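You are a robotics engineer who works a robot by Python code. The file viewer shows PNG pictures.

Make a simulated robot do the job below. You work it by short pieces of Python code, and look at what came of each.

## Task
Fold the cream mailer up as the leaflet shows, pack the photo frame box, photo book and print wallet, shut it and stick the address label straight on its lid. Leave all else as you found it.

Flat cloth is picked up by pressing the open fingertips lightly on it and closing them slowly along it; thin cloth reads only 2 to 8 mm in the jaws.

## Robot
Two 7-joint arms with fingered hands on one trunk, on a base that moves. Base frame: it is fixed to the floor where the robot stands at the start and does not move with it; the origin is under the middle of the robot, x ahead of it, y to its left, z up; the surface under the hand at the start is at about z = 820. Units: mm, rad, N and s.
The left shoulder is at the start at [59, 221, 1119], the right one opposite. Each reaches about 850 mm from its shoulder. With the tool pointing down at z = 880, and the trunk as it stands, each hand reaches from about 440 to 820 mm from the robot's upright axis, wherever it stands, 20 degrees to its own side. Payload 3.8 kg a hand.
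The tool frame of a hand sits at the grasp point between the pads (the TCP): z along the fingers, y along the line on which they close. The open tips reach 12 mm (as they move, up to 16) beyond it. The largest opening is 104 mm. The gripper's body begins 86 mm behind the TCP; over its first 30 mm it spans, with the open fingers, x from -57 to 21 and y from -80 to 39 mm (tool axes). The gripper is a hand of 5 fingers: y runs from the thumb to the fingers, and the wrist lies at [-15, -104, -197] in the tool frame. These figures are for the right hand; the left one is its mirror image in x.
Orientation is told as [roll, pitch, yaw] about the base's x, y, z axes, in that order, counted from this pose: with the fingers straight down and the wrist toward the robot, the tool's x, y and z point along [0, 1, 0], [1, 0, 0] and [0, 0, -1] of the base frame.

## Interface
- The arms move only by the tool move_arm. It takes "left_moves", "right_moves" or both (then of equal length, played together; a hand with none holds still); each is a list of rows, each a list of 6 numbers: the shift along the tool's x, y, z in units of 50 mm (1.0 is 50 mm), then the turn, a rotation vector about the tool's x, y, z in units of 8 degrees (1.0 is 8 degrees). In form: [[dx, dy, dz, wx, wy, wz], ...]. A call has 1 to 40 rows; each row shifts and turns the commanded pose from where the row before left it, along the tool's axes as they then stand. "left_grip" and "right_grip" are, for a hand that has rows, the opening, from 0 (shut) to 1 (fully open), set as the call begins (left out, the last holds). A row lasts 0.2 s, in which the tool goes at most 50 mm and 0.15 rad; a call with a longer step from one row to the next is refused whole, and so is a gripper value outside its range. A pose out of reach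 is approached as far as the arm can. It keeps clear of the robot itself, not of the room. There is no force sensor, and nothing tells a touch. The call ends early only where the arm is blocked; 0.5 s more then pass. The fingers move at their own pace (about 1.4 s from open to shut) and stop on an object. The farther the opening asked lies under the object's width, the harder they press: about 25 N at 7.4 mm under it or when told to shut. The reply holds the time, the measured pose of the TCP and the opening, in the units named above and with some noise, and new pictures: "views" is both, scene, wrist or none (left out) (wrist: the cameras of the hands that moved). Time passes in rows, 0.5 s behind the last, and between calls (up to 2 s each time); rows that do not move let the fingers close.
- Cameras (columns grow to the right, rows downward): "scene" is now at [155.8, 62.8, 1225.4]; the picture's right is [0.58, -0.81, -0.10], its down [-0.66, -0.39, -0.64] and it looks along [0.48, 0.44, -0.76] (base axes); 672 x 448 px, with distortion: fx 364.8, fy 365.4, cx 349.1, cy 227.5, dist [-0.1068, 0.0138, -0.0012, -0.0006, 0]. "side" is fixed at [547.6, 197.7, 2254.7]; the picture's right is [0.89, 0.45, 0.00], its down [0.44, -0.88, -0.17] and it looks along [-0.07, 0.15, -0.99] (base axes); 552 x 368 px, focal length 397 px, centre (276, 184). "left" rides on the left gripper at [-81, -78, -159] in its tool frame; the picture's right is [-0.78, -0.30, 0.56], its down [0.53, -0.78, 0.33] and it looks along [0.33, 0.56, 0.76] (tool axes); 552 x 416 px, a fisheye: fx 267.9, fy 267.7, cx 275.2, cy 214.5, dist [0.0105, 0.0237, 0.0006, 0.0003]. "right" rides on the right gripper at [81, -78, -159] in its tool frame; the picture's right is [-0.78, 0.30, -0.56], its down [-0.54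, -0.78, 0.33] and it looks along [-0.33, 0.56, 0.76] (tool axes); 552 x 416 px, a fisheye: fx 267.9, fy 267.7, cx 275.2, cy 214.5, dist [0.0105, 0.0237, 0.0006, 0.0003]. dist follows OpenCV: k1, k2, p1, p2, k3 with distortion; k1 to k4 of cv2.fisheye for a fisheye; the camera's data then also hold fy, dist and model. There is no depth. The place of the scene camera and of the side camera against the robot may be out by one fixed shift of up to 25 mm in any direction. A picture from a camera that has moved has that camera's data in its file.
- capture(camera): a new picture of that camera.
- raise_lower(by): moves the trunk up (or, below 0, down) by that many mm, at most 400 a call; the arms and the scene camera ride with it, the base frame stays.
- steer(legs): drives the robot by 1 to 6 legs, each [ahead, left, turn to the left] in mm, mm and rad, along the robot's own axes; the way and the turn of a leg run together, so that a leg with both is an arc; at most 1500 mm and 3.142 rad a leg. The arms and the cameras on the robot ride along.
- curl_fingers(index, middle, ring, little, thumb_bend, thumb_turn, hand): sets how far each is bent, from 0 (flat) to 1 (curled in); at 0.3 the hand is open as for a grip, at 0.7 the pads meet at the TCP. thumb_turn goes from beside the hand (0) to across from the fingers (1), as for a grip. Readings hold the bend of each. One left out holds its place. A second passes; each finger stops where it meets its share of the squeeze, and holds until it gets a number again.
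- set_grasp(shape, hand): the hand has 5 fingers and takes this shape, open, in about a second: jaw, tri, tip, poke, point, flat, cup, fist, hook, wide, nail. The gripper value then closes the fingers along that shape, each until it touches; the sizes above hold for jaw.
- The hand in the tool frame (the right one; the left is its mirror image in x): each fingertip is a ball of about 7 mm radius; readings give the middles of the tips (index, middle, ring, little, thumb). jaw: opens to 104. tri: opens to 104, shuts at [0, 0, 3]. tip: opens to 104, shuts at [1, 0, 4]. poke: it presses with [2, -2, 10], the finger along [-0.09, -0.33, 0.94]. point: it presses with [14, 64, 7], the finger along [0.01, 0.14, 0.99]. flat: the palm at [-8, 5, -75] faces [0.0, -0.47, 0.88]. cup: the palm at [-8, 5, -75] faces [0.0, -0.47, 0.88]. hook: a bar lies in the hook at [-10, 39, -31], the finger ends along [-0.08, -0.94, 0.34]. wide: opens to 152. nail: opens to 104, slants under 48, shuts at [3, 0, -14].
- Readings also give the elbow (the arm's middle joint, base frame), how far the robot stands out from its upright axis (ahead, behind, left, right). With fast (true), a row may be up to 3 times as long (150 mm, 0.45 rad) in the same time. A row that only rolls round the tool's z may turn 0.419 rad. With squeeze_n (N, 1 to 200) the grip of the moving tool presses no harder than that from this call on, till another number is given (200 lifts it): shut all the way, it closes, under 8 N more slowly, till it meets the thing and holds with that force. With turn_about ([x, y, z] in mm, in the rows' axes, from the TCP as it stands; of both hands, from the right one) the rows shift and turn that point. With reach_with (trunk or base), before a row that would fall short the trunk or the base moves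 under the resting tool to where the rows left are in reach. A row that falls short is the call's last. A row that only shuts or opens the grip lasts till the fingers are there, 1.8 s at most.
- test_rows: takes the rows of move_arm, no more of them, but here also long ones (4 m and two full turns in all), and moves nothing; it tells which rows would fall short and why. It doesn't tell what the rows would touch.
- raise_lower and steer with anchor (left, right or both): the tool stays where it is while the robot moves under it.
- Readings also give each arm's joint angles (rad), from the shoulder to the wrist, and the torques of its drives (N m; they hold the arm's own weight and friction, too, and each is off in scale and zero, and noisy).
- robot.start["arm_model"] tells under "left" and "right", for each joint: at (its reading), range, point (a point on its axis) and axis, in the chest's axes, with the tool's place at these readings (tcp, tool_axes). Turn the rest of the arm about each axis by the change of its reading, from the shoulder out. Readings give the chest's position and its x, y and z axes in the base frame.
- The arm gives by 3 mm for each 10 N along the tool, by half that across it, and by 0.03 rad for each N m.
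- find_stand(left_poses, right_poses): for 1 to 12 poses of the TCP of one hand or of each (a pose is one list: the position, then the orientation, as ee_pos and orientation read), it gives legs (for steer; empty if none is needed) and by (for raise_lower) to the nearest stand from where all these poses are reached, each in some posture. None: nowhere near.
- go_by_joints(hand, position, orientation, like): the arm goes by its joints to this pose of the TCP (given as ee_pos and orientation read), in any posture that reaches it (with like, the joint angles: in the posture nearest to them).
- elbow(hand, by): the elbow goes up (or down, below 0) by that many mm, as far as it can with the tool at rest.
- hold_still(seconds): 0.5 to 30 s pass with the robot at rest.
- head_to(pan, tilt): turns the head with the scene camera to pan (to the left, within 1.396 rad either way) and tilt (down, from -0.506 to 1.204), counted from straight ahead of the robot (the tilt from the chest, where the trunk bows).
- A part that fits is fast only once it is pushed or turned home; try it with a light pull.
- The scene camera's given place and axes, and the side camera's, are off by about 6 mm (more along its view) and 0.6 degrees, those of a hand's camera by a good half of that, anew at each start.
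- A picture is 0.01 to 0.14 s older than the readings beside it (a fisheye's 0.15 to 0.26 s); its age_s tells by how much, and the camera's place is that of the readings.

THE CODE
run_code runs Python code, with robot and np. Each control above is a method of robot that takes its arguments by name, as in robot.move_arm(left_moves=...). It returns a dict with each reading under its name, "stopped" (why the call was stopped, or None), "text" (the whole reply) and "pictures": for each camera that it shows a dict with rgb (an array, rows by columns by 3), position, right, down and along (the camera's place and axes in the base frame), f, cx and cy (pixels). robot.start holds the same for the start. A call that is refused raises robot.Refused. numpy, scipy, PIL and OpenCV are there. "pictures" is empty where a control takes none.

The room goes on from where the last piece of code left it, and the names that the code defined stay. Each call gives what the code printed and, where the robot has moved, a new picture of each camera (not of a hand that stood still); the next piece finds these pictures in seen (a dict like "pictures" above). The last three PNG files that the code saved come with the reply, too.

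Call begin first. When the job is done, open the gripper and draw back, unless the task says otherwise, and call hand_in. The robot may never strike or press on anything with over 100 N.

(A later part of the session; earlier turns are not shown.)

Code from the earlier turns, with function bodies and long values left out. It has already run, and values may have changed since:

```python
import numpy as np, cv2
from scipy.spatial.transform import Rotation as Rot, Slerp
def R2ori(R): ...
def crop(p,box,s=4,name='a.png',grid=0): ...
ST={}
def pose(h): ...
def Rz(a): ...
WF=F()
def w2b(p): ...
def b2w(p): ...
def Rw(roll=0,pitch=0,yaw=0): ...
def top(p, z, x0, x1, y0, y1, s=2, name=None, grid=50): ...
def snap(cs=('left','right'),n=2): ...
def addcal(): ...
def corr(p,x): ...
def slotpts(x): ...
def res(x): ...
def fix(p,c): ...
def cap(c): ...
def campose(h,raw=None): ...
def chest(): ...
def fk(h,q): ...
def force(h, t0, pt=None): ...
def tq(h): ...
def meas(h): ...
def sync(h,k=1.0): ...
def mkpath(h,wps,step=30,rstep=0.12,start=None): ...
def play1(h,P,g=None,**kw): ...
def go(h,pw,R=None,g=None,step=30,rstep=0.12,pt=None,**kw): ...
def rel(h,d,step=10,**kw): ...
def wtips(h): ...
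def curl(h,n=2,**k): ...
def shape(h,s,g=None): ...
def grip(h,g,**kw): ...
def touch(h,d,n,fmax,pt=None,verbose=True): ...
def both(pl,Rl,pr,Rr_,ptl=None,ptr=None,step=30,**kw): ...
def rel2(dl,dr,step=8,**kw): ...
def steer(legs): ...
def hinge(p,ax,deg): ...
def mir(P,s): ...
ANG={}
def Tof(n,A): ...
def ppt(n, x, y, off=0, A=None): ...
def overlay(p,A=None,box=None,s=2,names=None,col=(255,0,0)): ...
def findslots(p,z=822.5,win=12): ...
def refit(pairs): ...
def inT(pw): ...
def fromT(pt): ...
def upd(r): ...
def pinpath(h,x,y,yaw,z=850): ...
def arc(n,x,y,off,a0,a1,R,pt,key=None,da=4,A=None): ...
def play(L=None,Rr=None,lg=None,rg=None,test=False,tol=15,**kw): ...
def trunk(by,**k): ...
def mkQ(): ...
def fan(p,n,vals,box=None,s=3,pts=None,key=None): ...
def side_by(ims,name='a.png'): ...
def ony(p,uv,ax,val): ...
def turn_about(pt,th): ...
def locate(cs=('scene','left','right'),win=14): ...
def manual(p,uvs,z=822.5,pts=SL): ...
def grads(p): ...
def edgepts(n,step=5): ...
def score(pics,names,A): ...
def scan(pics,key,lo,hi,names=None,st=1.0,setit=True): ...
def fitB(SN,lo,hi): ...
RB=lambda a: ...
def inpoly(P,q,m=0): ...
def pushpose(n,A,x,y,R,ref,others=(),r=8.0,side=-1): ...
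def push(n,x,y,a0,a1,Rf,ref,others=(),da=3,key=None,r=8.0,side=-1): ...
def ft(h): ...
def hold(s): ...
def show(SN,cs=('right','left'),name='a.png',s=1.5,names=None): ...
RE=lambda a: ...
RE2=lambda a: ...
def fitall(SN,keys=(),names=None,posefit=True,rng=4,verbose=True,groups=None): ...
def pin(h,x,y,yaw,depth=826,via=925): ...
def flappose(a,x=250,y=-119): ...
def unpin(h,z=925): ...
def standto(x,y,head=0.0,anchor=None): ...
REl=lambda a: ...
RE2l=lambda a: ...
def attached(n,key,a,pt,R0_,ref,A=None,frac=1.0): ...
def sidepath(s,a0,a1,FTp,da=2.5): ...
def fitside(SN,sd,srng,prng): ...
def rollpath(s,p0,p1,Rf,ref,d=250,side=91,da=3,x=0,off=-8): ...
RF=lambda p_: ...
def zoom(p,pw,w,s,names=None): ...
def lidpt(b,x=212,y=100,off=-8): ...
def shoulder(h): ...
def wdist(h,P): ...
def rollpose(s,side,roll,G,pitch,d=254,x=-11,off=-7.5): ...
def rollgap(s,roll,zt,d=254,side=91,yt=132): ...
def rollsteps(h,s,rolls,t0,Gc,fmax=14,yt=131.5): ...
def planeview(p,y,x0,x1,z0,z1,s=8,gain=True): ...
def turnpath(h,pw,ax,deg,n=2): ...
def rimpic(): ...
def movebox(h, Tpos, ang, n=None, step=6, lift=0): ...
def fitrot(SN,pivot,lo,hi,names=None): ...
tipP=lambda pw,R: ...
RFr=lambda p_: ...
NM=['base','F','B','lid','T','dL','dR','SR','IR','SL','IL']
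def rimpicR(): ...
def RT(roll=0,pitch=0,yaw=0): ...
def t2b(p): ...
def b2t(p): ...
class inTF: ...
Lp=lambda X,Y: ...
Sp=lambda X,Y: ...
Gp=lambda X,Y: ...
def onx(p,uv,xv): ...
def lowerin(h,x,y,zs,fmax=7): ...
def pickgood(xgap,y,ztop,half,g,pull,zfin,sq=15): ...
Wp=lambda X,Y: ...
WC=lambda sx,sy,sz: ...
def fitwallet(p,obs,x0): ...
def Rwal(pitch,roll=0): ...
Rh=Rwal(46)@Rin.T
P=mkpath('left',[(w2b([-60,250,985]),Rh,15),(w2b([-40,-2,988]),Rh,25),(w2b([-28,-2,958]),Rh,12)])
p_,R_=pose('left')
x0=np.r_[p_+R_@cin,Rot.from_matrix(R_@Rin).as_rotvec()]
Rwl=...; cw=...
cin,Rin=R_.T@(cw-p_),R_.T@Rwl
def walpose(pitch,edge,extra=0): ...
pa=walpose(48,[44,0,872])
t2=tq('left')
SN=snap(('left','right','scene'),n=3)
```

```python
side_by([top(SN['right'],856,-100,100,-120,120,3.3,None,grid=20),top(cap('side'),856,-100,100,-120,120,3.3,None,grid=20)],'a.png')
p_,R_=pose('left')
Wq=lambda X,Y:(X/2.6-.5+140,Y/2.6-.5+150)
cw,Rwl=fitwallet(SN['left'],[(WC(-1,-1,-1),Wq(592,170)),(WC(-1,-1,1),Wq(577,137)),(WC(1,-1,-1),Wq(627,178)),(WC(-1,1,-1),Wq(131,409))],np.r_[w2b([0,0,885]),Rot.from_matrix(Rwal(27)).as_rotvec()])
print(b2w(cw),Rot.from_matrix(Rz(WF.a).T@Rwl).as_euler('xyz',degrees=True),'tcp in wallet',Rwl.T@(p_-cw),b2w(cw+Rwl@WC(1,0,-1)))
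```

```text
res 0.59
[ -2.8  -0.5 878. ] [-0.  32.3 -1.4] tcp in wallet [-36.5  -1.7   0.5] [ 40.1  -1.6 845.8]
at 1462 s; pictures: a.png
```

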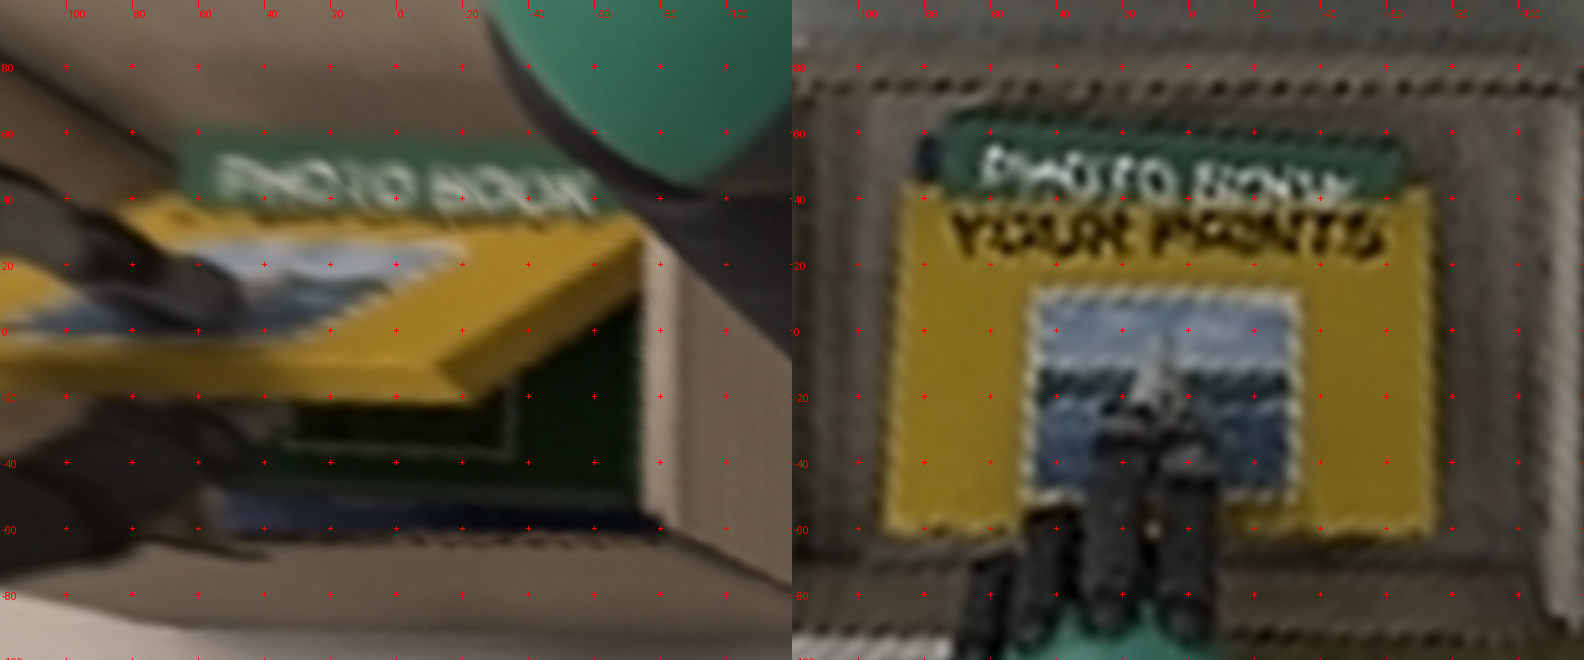

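```python
rel('left',[3,0,7],step=3,quiet=True); print(force('left',t2))
curl('left',2,index=0.35,middle=0.35); T_=ft('left'); print(T_, wtips('left')[4])
ims=[zoom(snap(('right',),n=2)['right'],[0,0,890],80,3.3)]
th=wtips('left')[4]
for pw,pt_ in(([th[0]-5,th[1],th[2]-6],-26),([th[0]-12,th[1],th[2]-12],-15),([-56,th[1],880],-8),([-62,th[1],880],-6)):
    go('left',pw,Rw(0,pt_,0),pt=T_[4],step=4,rstep=0.06,quiet=True); print(force('left',t2),wtips('left')[4])
    if pt_ in(-15,-6): ims.append(zoom(snap(('right',),n=2)['right'],[0,0,890],80,3.3))
side_by(ims,'a.png')
```

```text
[ 2.3 -1.  -2.2]
[[-12.4  41.    6.6]
 [  5.6  36.6   5.9]
 [ 25.   -4.4 -66. ]
 [ 36.2  -6.3 -70.5]
 [ -0.7 -12.6   3.3]] [-37.6  -2.9 894.6]
[ 2.6 -1.1 -0.7] [-42.4  -1.7 887.9]
[ 2.  -1.4 -1. ] [-50.   -0.5 882.2]
[ 0.4 -1.2 -0.8] [-53.9  -3.2 880.7]
[ 0.1 -0.7 -0.4] [-61.5  -2.3 878.7]
at 1472 s; pictures: scene, left, side, a.png
```

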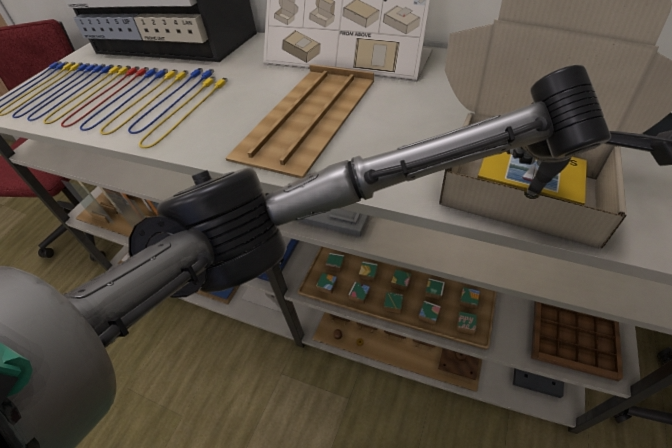

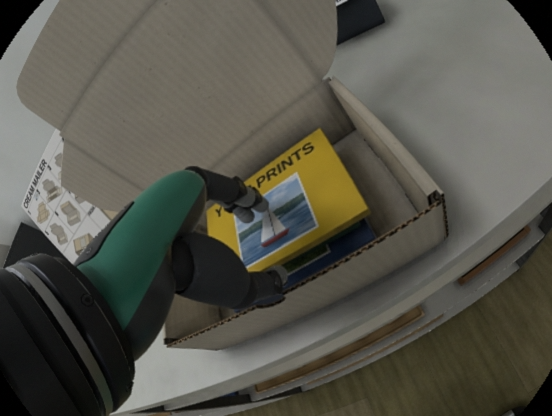

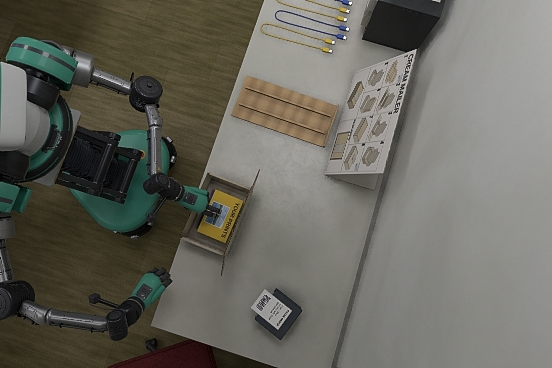

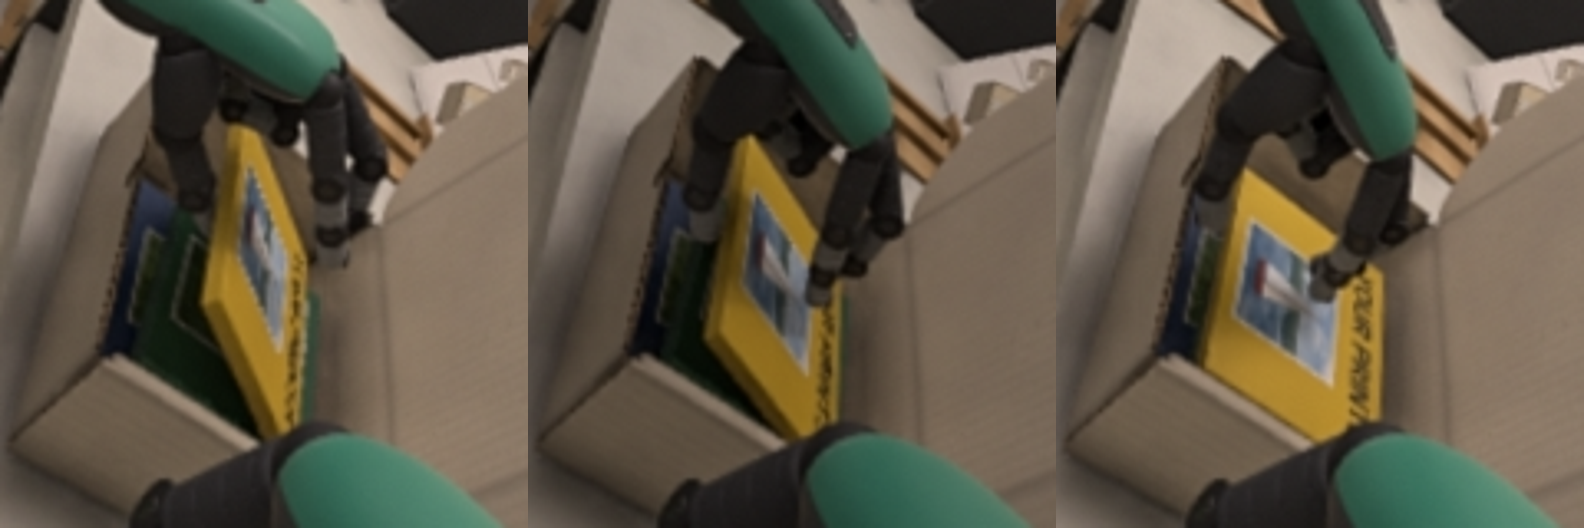

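```python
go('left',[-58,-2,920],Rw(0,-6,0),pt=T_[4],step=10,quiet=True)
grip('left',0.3,squeeze_n=200)
play(L=mkpath('left',[(w2b([-60,60,945]),Rw(0,0,-10)),(w2b([-30,150,945]),Rw(0,0,-30))]),free=True)
shape('left','jaw',0.3); hold(1.5)
upd(robot.head_to(pan=0.0,tilt=0.65))
SN=snap(('left','right','scene'),n=4); fitall(SN,['F','B','lid','T','dL','dR'],names=NM,posefit=True,rng=4)
side_by([overlay(SN[c],s=1.5,names=NM) for c in ('left','right')],'a.png')
side_by([top(SN['left'],864.5,-100,100,-125,125,3.3,None,grid=20),top(SN['scene'],864.5,-100,100,-125,125,3.3,None,grid=20)],'b.png')
```

```text
left [-29.9 149.1 945.8] err [ 0.1 -0.9  0.8] rot 0.002 w 32.2 t 1476.7
fit 1.43->1.56 d [ 2.  -2.2] -0.004 {'F': 84.8, 'B': 84.0, 'lid': 1.5, 'T': 1.8, 'dL': 1.2, 'dR': -10.8} T [-83.4 -50.7] -0.069
at 1483 s; pictures: scene, left, side, a.png, b.png
```

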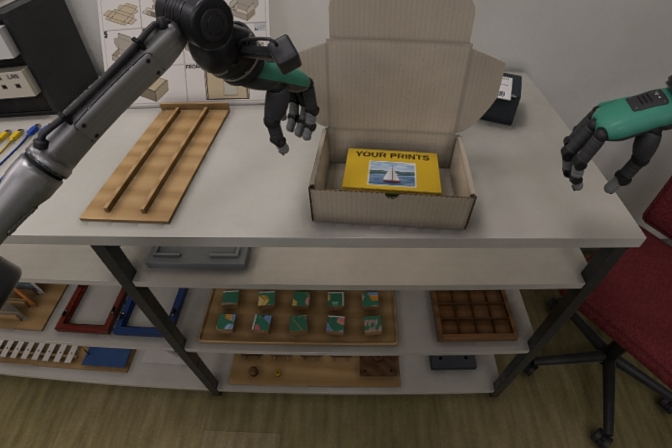

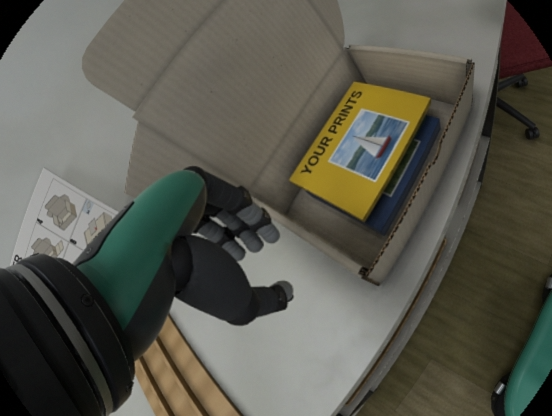

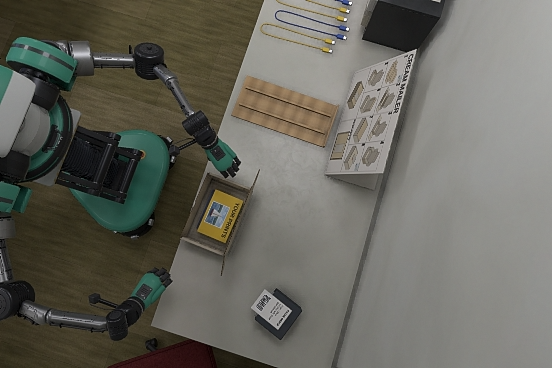

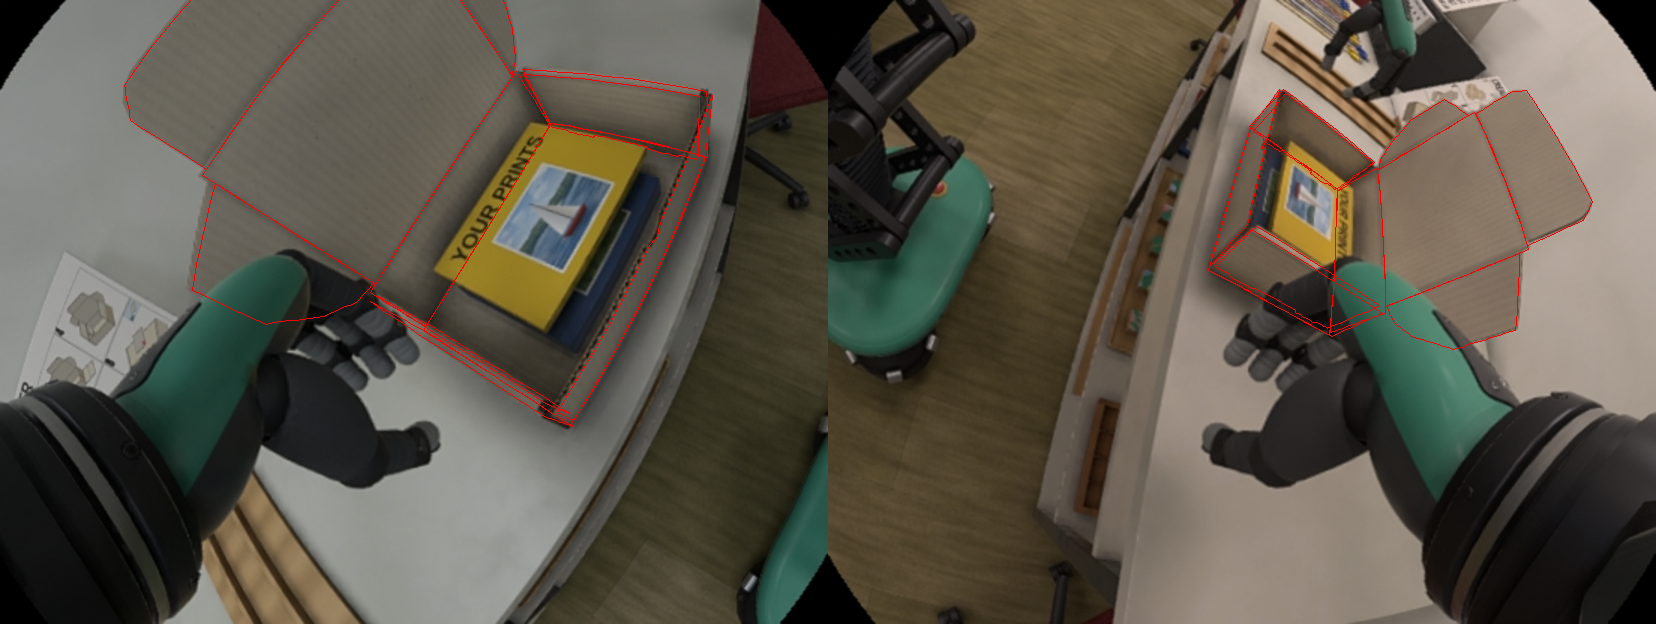

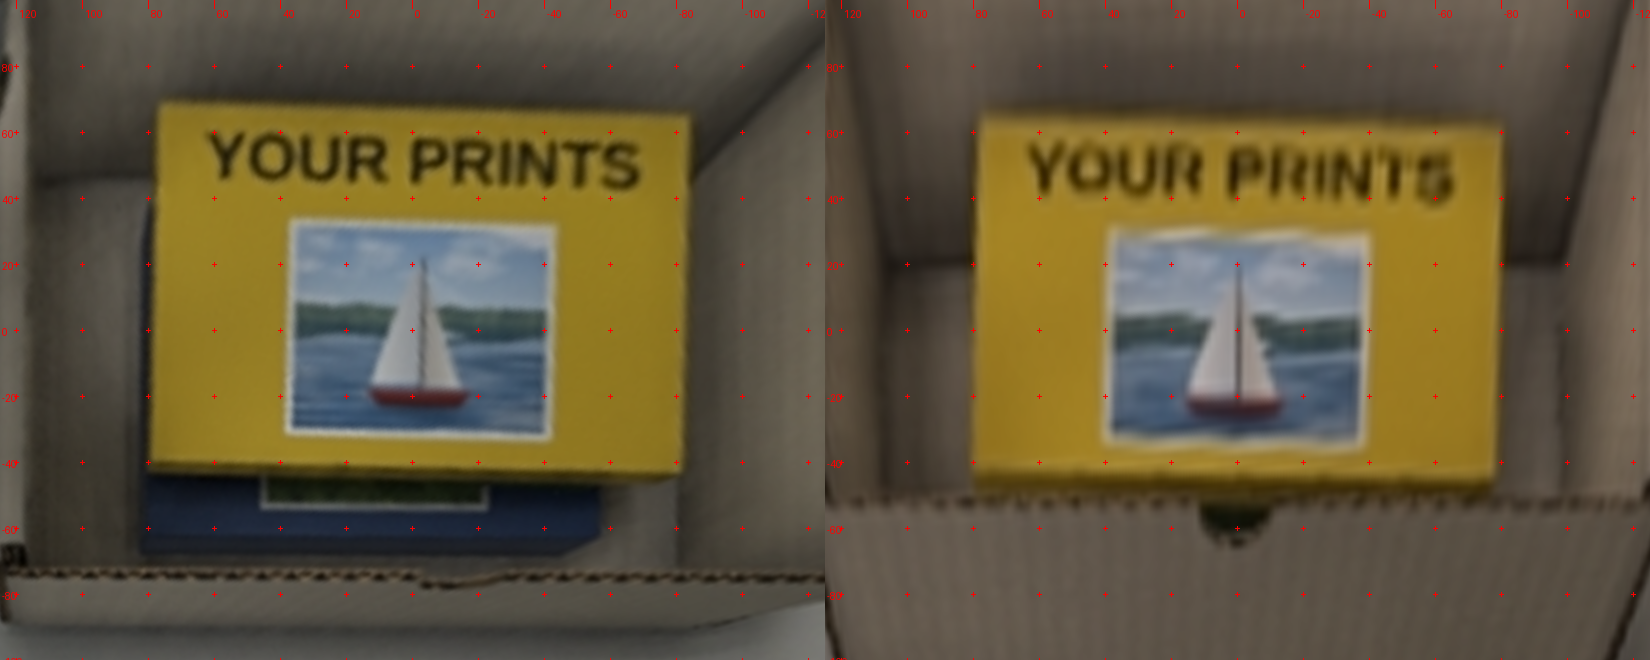

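```python
def Rside(h,yaw,tilt=0,roll=0):
    a=np.radians(yaw); z=np.array([np.cos(a),np.sin(a),0]); y=np.array([np.sin(a),-np.cos(a),0])*(1 if h=='right' else -1)
    t=np.radians(tilt); z=z*np.cos(t)+np.array([0,0,-np.sin(t)]); R=np.array([np.cross(y,z),y,z]).T
    return Rz(WF.a)@R@Rz(np.radians(roll))
play(L=mkpath('left',[(w2b([-110,235,965]),Rw(0,0,-20))]),Rr=mkpath('right',[(w2b([-110,-265,965]),Rw(0,0,45))]),free=True)
standto(-520,0); print(b2w(pose('left')[0]),b2w(pose('right')[0]))
SN=snap(('left','right','scene'),n=3); fitall(SN,['F','B','lid','T','dL','dR'],names=NM,posefit=True,rng=6)
hp=ppt('lid',262,116); print(hp)
RH=Rside('left',-85,12)
PL=mkpath('left',[(w2b([60,250,1000]),Rside('left',-60,45)),(w2b([hp[0]-7,205,hp[2]+18]),RH),(w2b(hp),RH,12)])
print(wdist('left',PL).max(),play(L=PL,test=True))
JF=np.array([-11,59,4.])
def Tpush(a0,a1,R,y=-45,x=356,ref=JF,da=5):
    return [(w2b(ppt('T',x,y,-8.5,dict(ANG,T=a)))-R@ref,R) for a in np.linspace(a0,a1,int(np.ceil(abs(a1-a0)/da))+1)]
for R_,nm in((Rw(0,-20,30),'20/30'),(Rw(0,-35,40),'35/40')):
    PT=Tpush(-12,92,R_); PR=mkpath('right',[(w2b([20,-200,1100]),R_),(PT[0][0]+[0,0,40],R_),PT[0]])+PT
    print(nm,wdist('right',PR).max(),play(Rr=PR,test=True))
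side_by([overlay(SN[c],s=1.5,names=NM) for c in ('left','right')],'a.png')
```

```text
left [-111.   234.9  965.9] err [-1.  -0.1  0.9] rot 0.008 w 31.5 t 1485.6
right [-109.  -266.8  963.2] err [ 1.  -1.8 -1.8] rot 0.004 w 30.0 t 1485.6
stand [-524.2   -3.9] 0.011
[ 36.1 179.6 965.9] [   4.4 -318.8  965.7]
fit 1.45->1.52 d [0.2 2.2] -0.009 {'F': 83.8, 'B': 84.0, 'lid': 0.8, 'T': 5.0, 'dL': 4.2, 'dR': -12.2} T [-83.  -48.4] -0.078
[  96.1  116.  1003.9]
479.9712218689964 True
20/30 428.09375522973556 True
35/40 427.7774019908977 True
at 1492 s; pictures: scene, right, left, side, a.png
```

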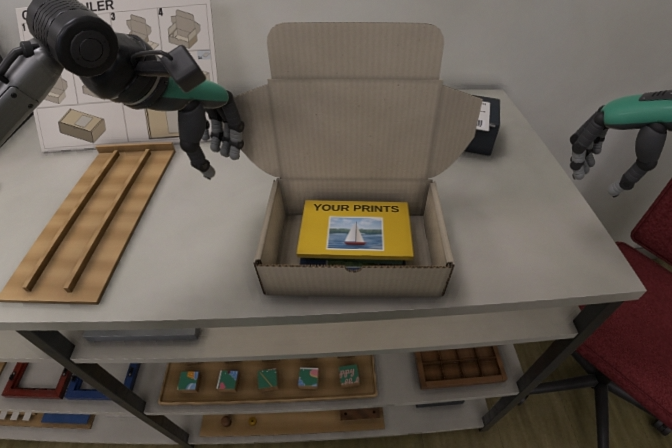

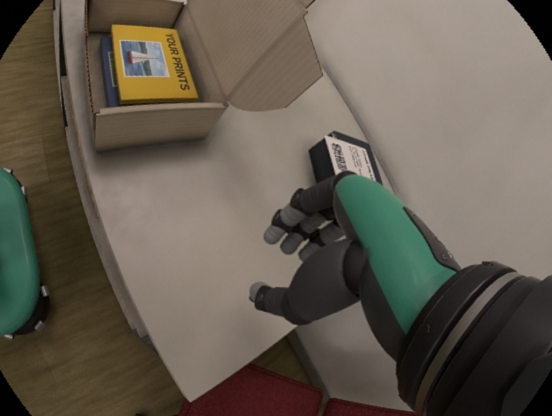

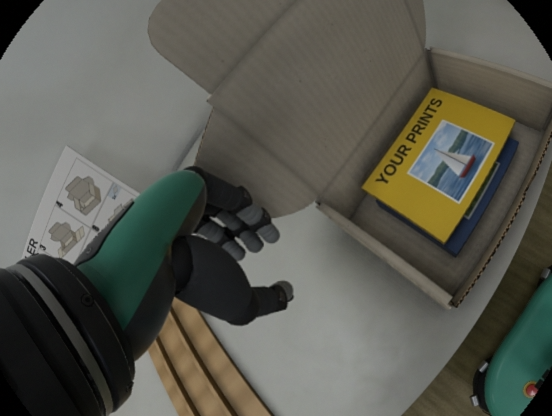

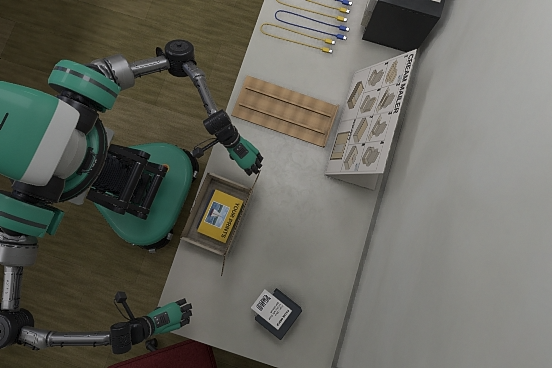

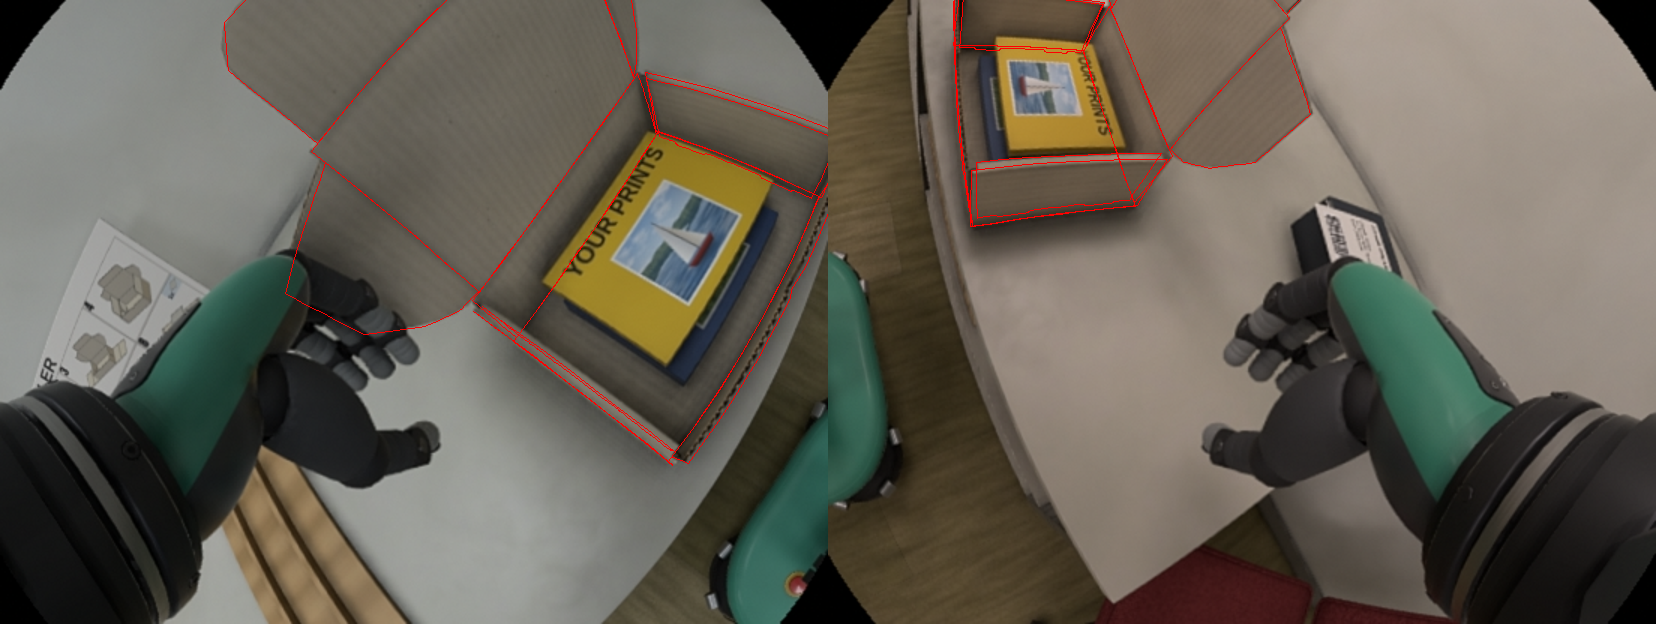

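```python
grip('left',0.4)
PL=mkpath('left',[(w2b([25,240,975]),None),(w2b([60,255,1000]),Rside('left',-60,45)),(w2b([hp[0]-7,215,hp[2]+18]),RH)])
play(L=PL,free=True)
go('left',hp+[-2,25,5],RH,step=12,free=True)
SN=snap(('left','right','scene'),n=2); print(wtips('left'))
side_by([overlay(SN[c],s=1.5,names=NM) for c in ('left','right')],'a.png')
```

```text
left [  90.7  215.4 1022.7] err [1.6 0.4 0.8] rot 0.005 w 42.2 t 1497.9
left [  93.9  141.5 1008.4] err [-0.3  0.5 -0.5] rot 0.002 w 42.2 t 1499.6
[[ 122.3  139.2 1014.3]
 [ 121.6  144.   997.2]
 [ 120.8  149.2  981.5]
 [ 122.2  165.   968.9]
 [  65.   136.2 1007.5]]
at 1500 s; pictures: scene, left, side, a.png
```

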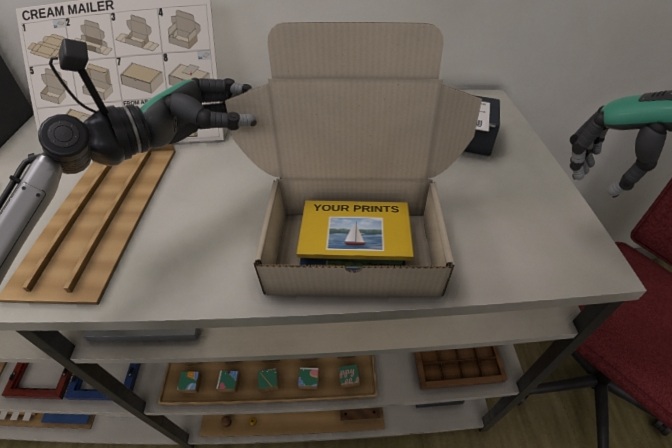

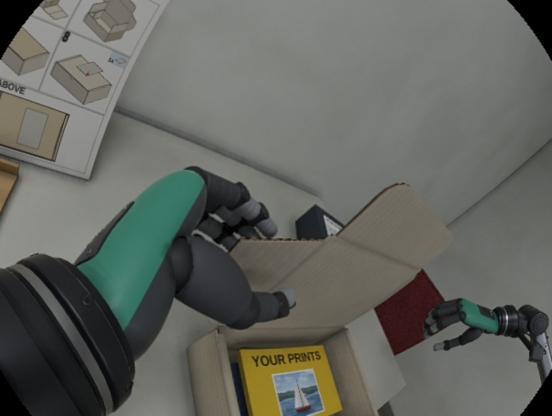

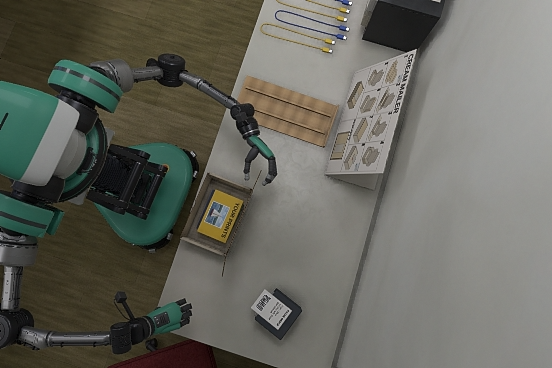

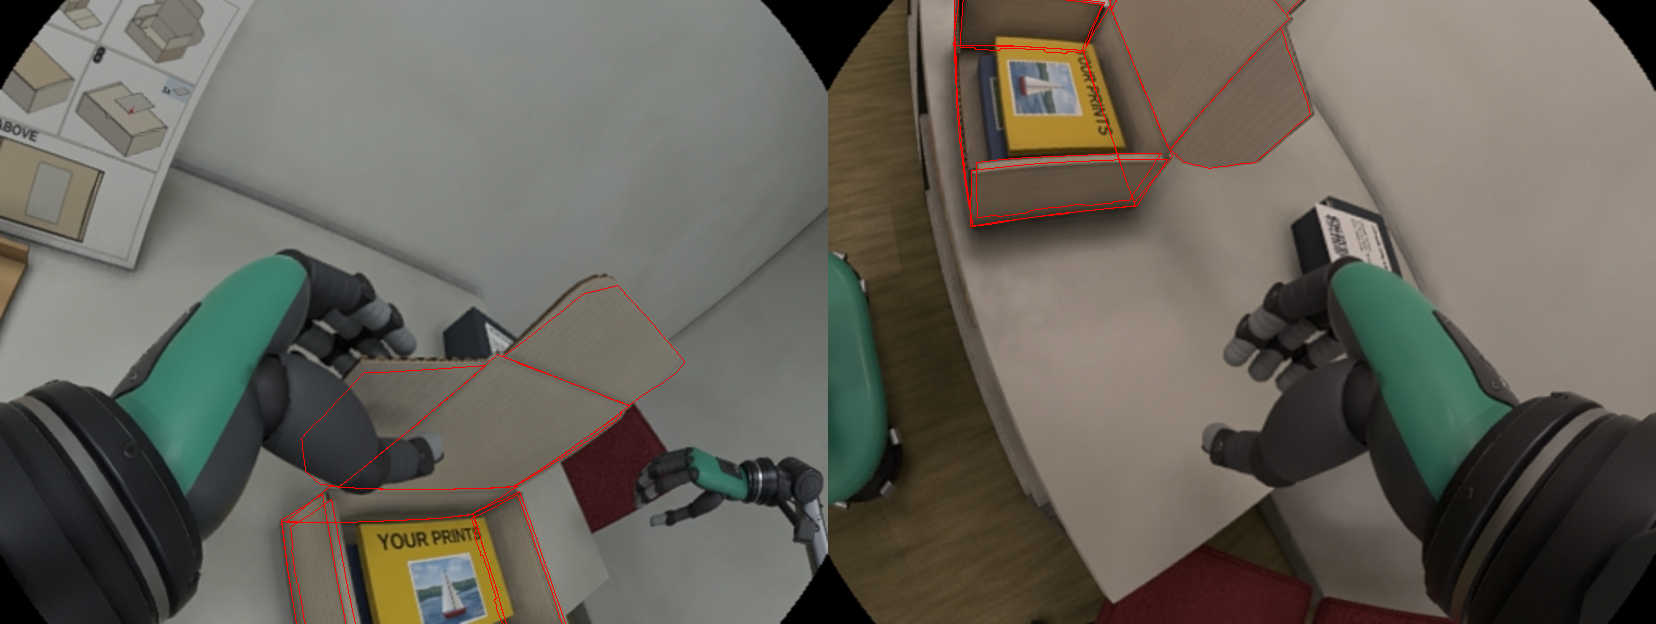

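```python
fitall(SN,['lid','T','dL'],names=['lid','T','dL','dR'],posefit=False,rng=6)
hp=ppt('lid',262,117); go('left',hp,RH,step=8,quiet=True); t2=tq('left')
grip('left',0.0,squeeze_n=15); hold(1); print(force('left',t2),wtips('left')[[0,1,2,4]].ravel())
grip('right',1.0); hold(1); JI=ft('right')[0]
R_=Rw(0,-20,30); PT=Tpush(-14,-14,R_,y=-35,ref=JI)
play(Rr=mkpath('right',[(w2b([10,-260,1070]),R_),(w2b([45,-150,1135]),R_),(PT[0][0]+[0,0,48],R_),PT[0]+(10,)]),free=True); t1=tq('right')
SN=snap(('left','right','scene'),n=2); fitall(SN,['lid','T','dL'],names=['lid','T','dL','dR'],posefit=False,rng=6); print(wtips('right'))
side_by([overlay(SN[c],s=1.5,names=NM) for c in ('left','right')],'a.png')
```

```text
fit 1.05->1.08 d [0. 0.] 0.000 {'lid': -0.7, 'T': 5.5, 'dL': 2.8} T [-83.  -48.4] -0.078
[-1.7  1.9 -1.2] [ 102.6  112.8 1006.2  101.7  116.8  993.3  100.3  121.4  977.4   89.2  112.1 1004.1]
right [  85.6  -67.1 1074.9] err [1.4 1.3 1.1] rot 0.003 w 102.0 t 1511.7
fit 1.08->1.23 d [0. 0.] 0.000 {'lid': 0.5, 'T': 3.0, 'dL': 5.2} T [-83.  -48.4] -0.078
[[ 129.5  -34.2 1092.7]
 [ 139.3  -48.3 1093.3]
 [ 147.3  -63.6 1097.1]
 [ 145.2  -82.3 1111.1]
 [  36.2  -95.4 1054.3]]
at 1512 s; pictures: scene, right, left, side, a.png
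```

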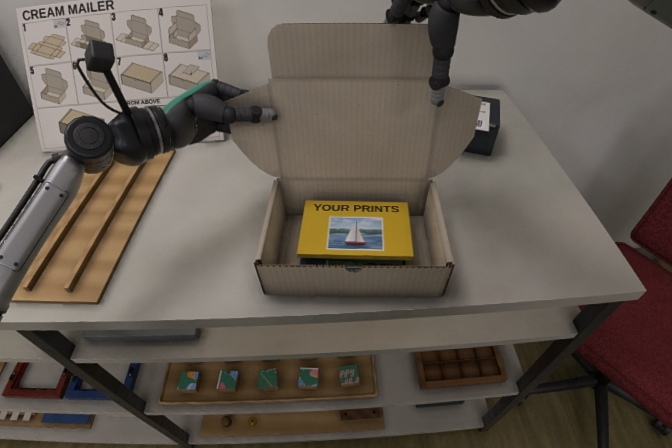

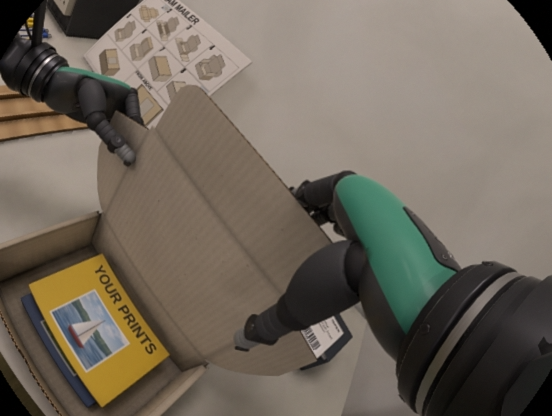

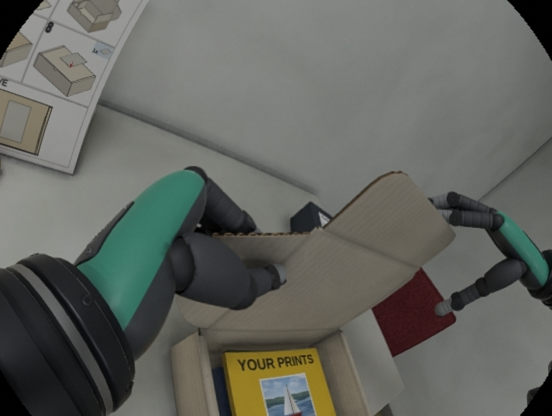

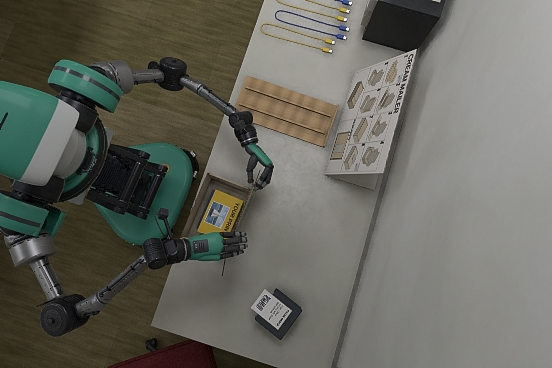

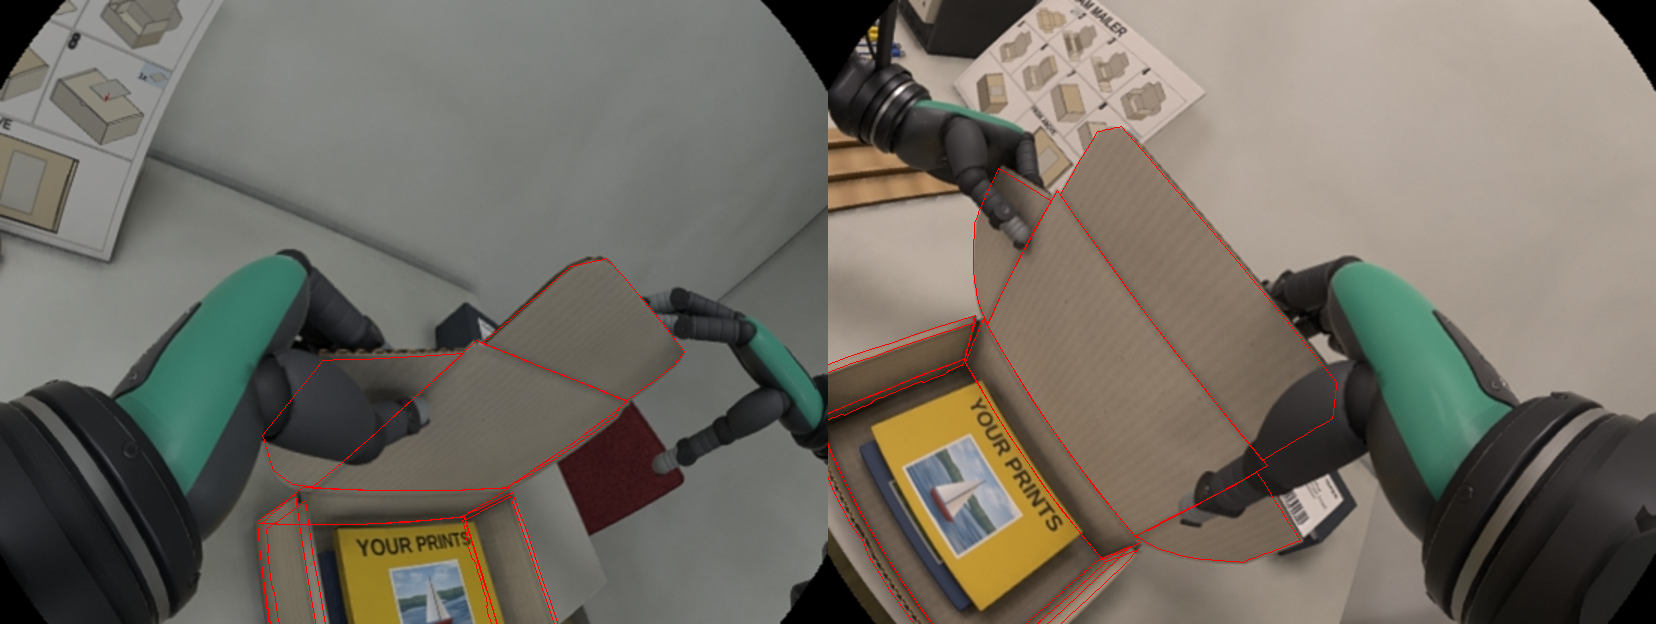

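```python
grip('left',0.4,squeeze_n=200); hold(1); sync('left')
play(L=mkpath('left',[(w2b([hp[0]-8,205,hp[2]+15]),RH,15),(w2b([20,200,1010]),Rside('left',-60,5))]),free=True,quiet=True)
grip('left',0.0); hold(1); LI=ft('left')[0]; print(LI)
RS=Rside('left',-42,-6); sp=ppt('lid',288,0,8.0); print(sp)
P=mkpath('left',[(w2b([30,70,1020])-RS@LI,RS),(w2b(sp+[-22,8,-3])-RS@LI,RS,15)]); print(wdist('left',P).min())
play(L=P,free=True)
SN=snap(('left','right','scene'),n=2); fitall(SN,['lid','T','dL'],names=NM,posefit=True,rng=4)
sp=ppt('lid',288,0,8.5); go('left',sp,pt=LI,step=6); t2=tq('left')
side_by([overlay(SN[c],s=1.5,names=NM) for c in ('left','right')],'a.png')
```

```text
[-5.4  9.3  4.9]
[  91.1    0.  1030.5]
314.9552878671044
left [  59.8    3.  1022.4] err [ 0.1 -1.   0.7] rot 0.001 w 0.0 t 1523.0
fit 1.02->1.09 d [-0.8 -1. ] -0.003 {'lid': 1.8, 'T': 1.8, 'dL': 5.2} T [-83.8 -49.4] -0.080
left [  78.2   -4.  1025.1] err [0.  0.1 0.3] rot 0.003 w 0.0 t 1524.7
at 1525 s; pictures: scene, left, side, a.png
```

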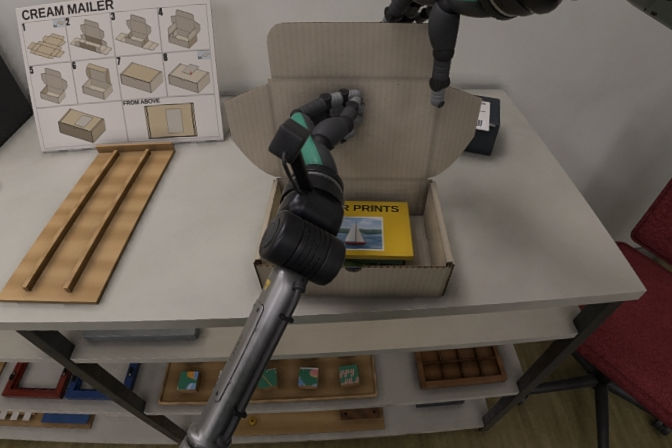

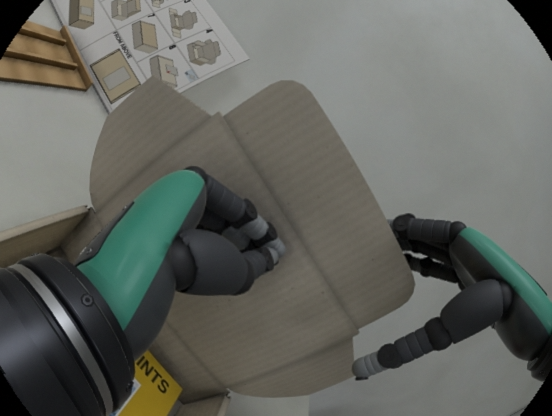

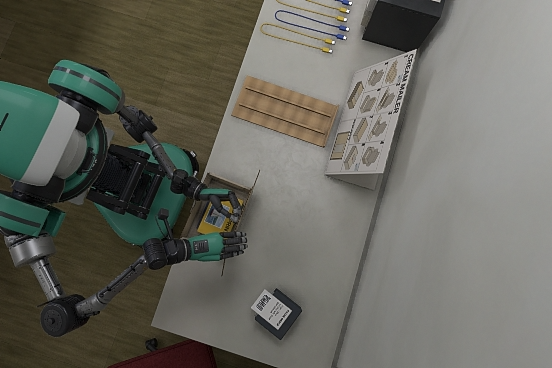

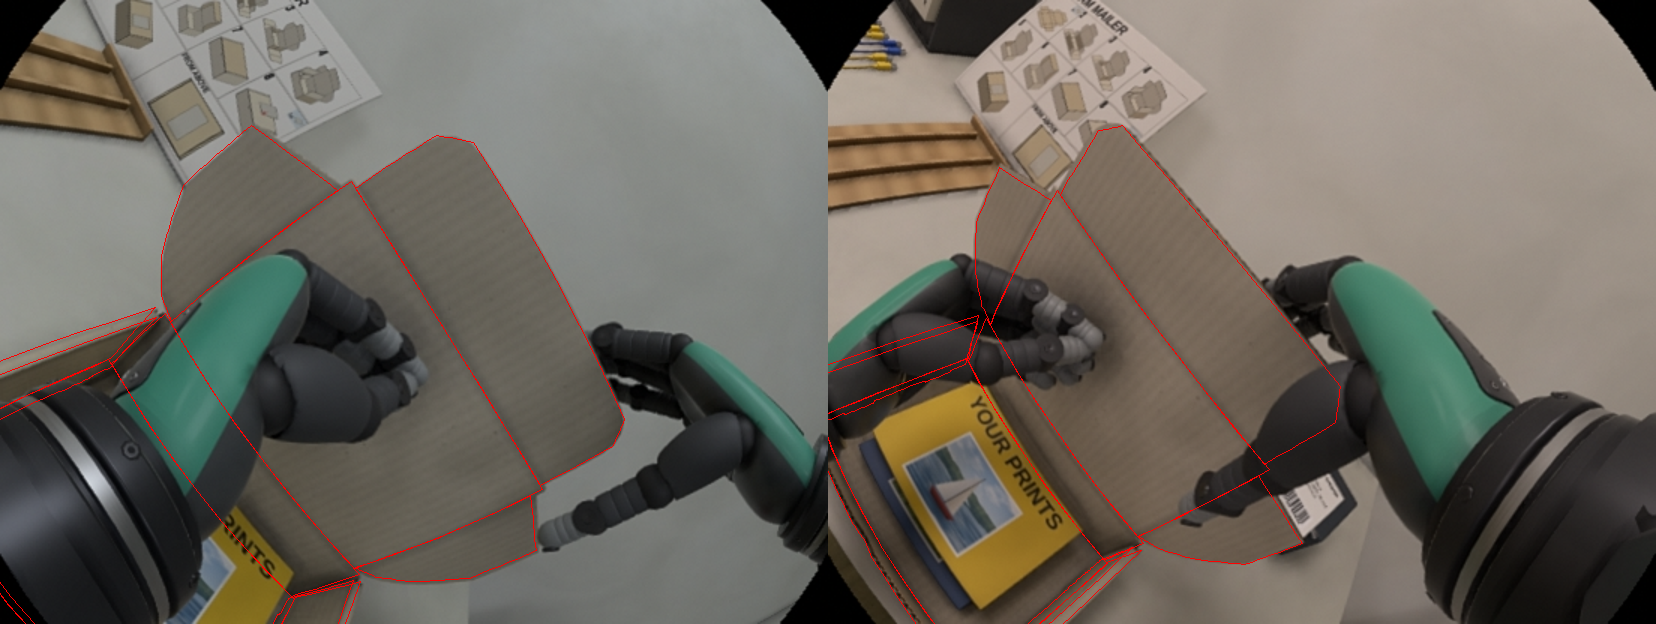

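```python
def Tp(a,x,R,y=-10,ref=None): 
    ref=JI if ref is None else ref
    return (w2b(ppt('T',x,y,-8.5,dict(ANG,T=a)))-R@ref,R)
play(Rr=mkpath('right',[Tp(-14,358,R_)],step=12),quiet=True); t1=tq('right')
play(Rr=[Tp(a,np.interp(a,[0,90],[360,352]),R_) for a in np.arange(-10,46,3.5)]); print(force('right',t1,JI),force('left',t2,LI))
SN=snap(('left','right','scene'),n=2); scan(SN,'T',20,70); fitall(SN,['B','lid','T'],names=NM,posefit=True,rng=4)
side_by([overlay(SN[c],s=1.5,names=NM) for c in ('left','right')],'a.png')
```

```text
right [  26.8  -44.4 1077.2] err [ 0.3 -0.9  2. ] rot 0.006 w 101.5 t 1529.3
[-1.5  0.6 -2.5] [ 9.4 -0.5  1.9]
T [(37.0, 1.21), (21.0, 0.57), (70.0, 0.49)] med 0.56
fit 0.70->0.79 d [2.8 4. ] -0.026 {'B': 85.0, 'lid': 1.3, 'T': 37.5} T [-80.7 -45.6] -0.106
at 1530 s; pictures: scene, right, side, a.png
```

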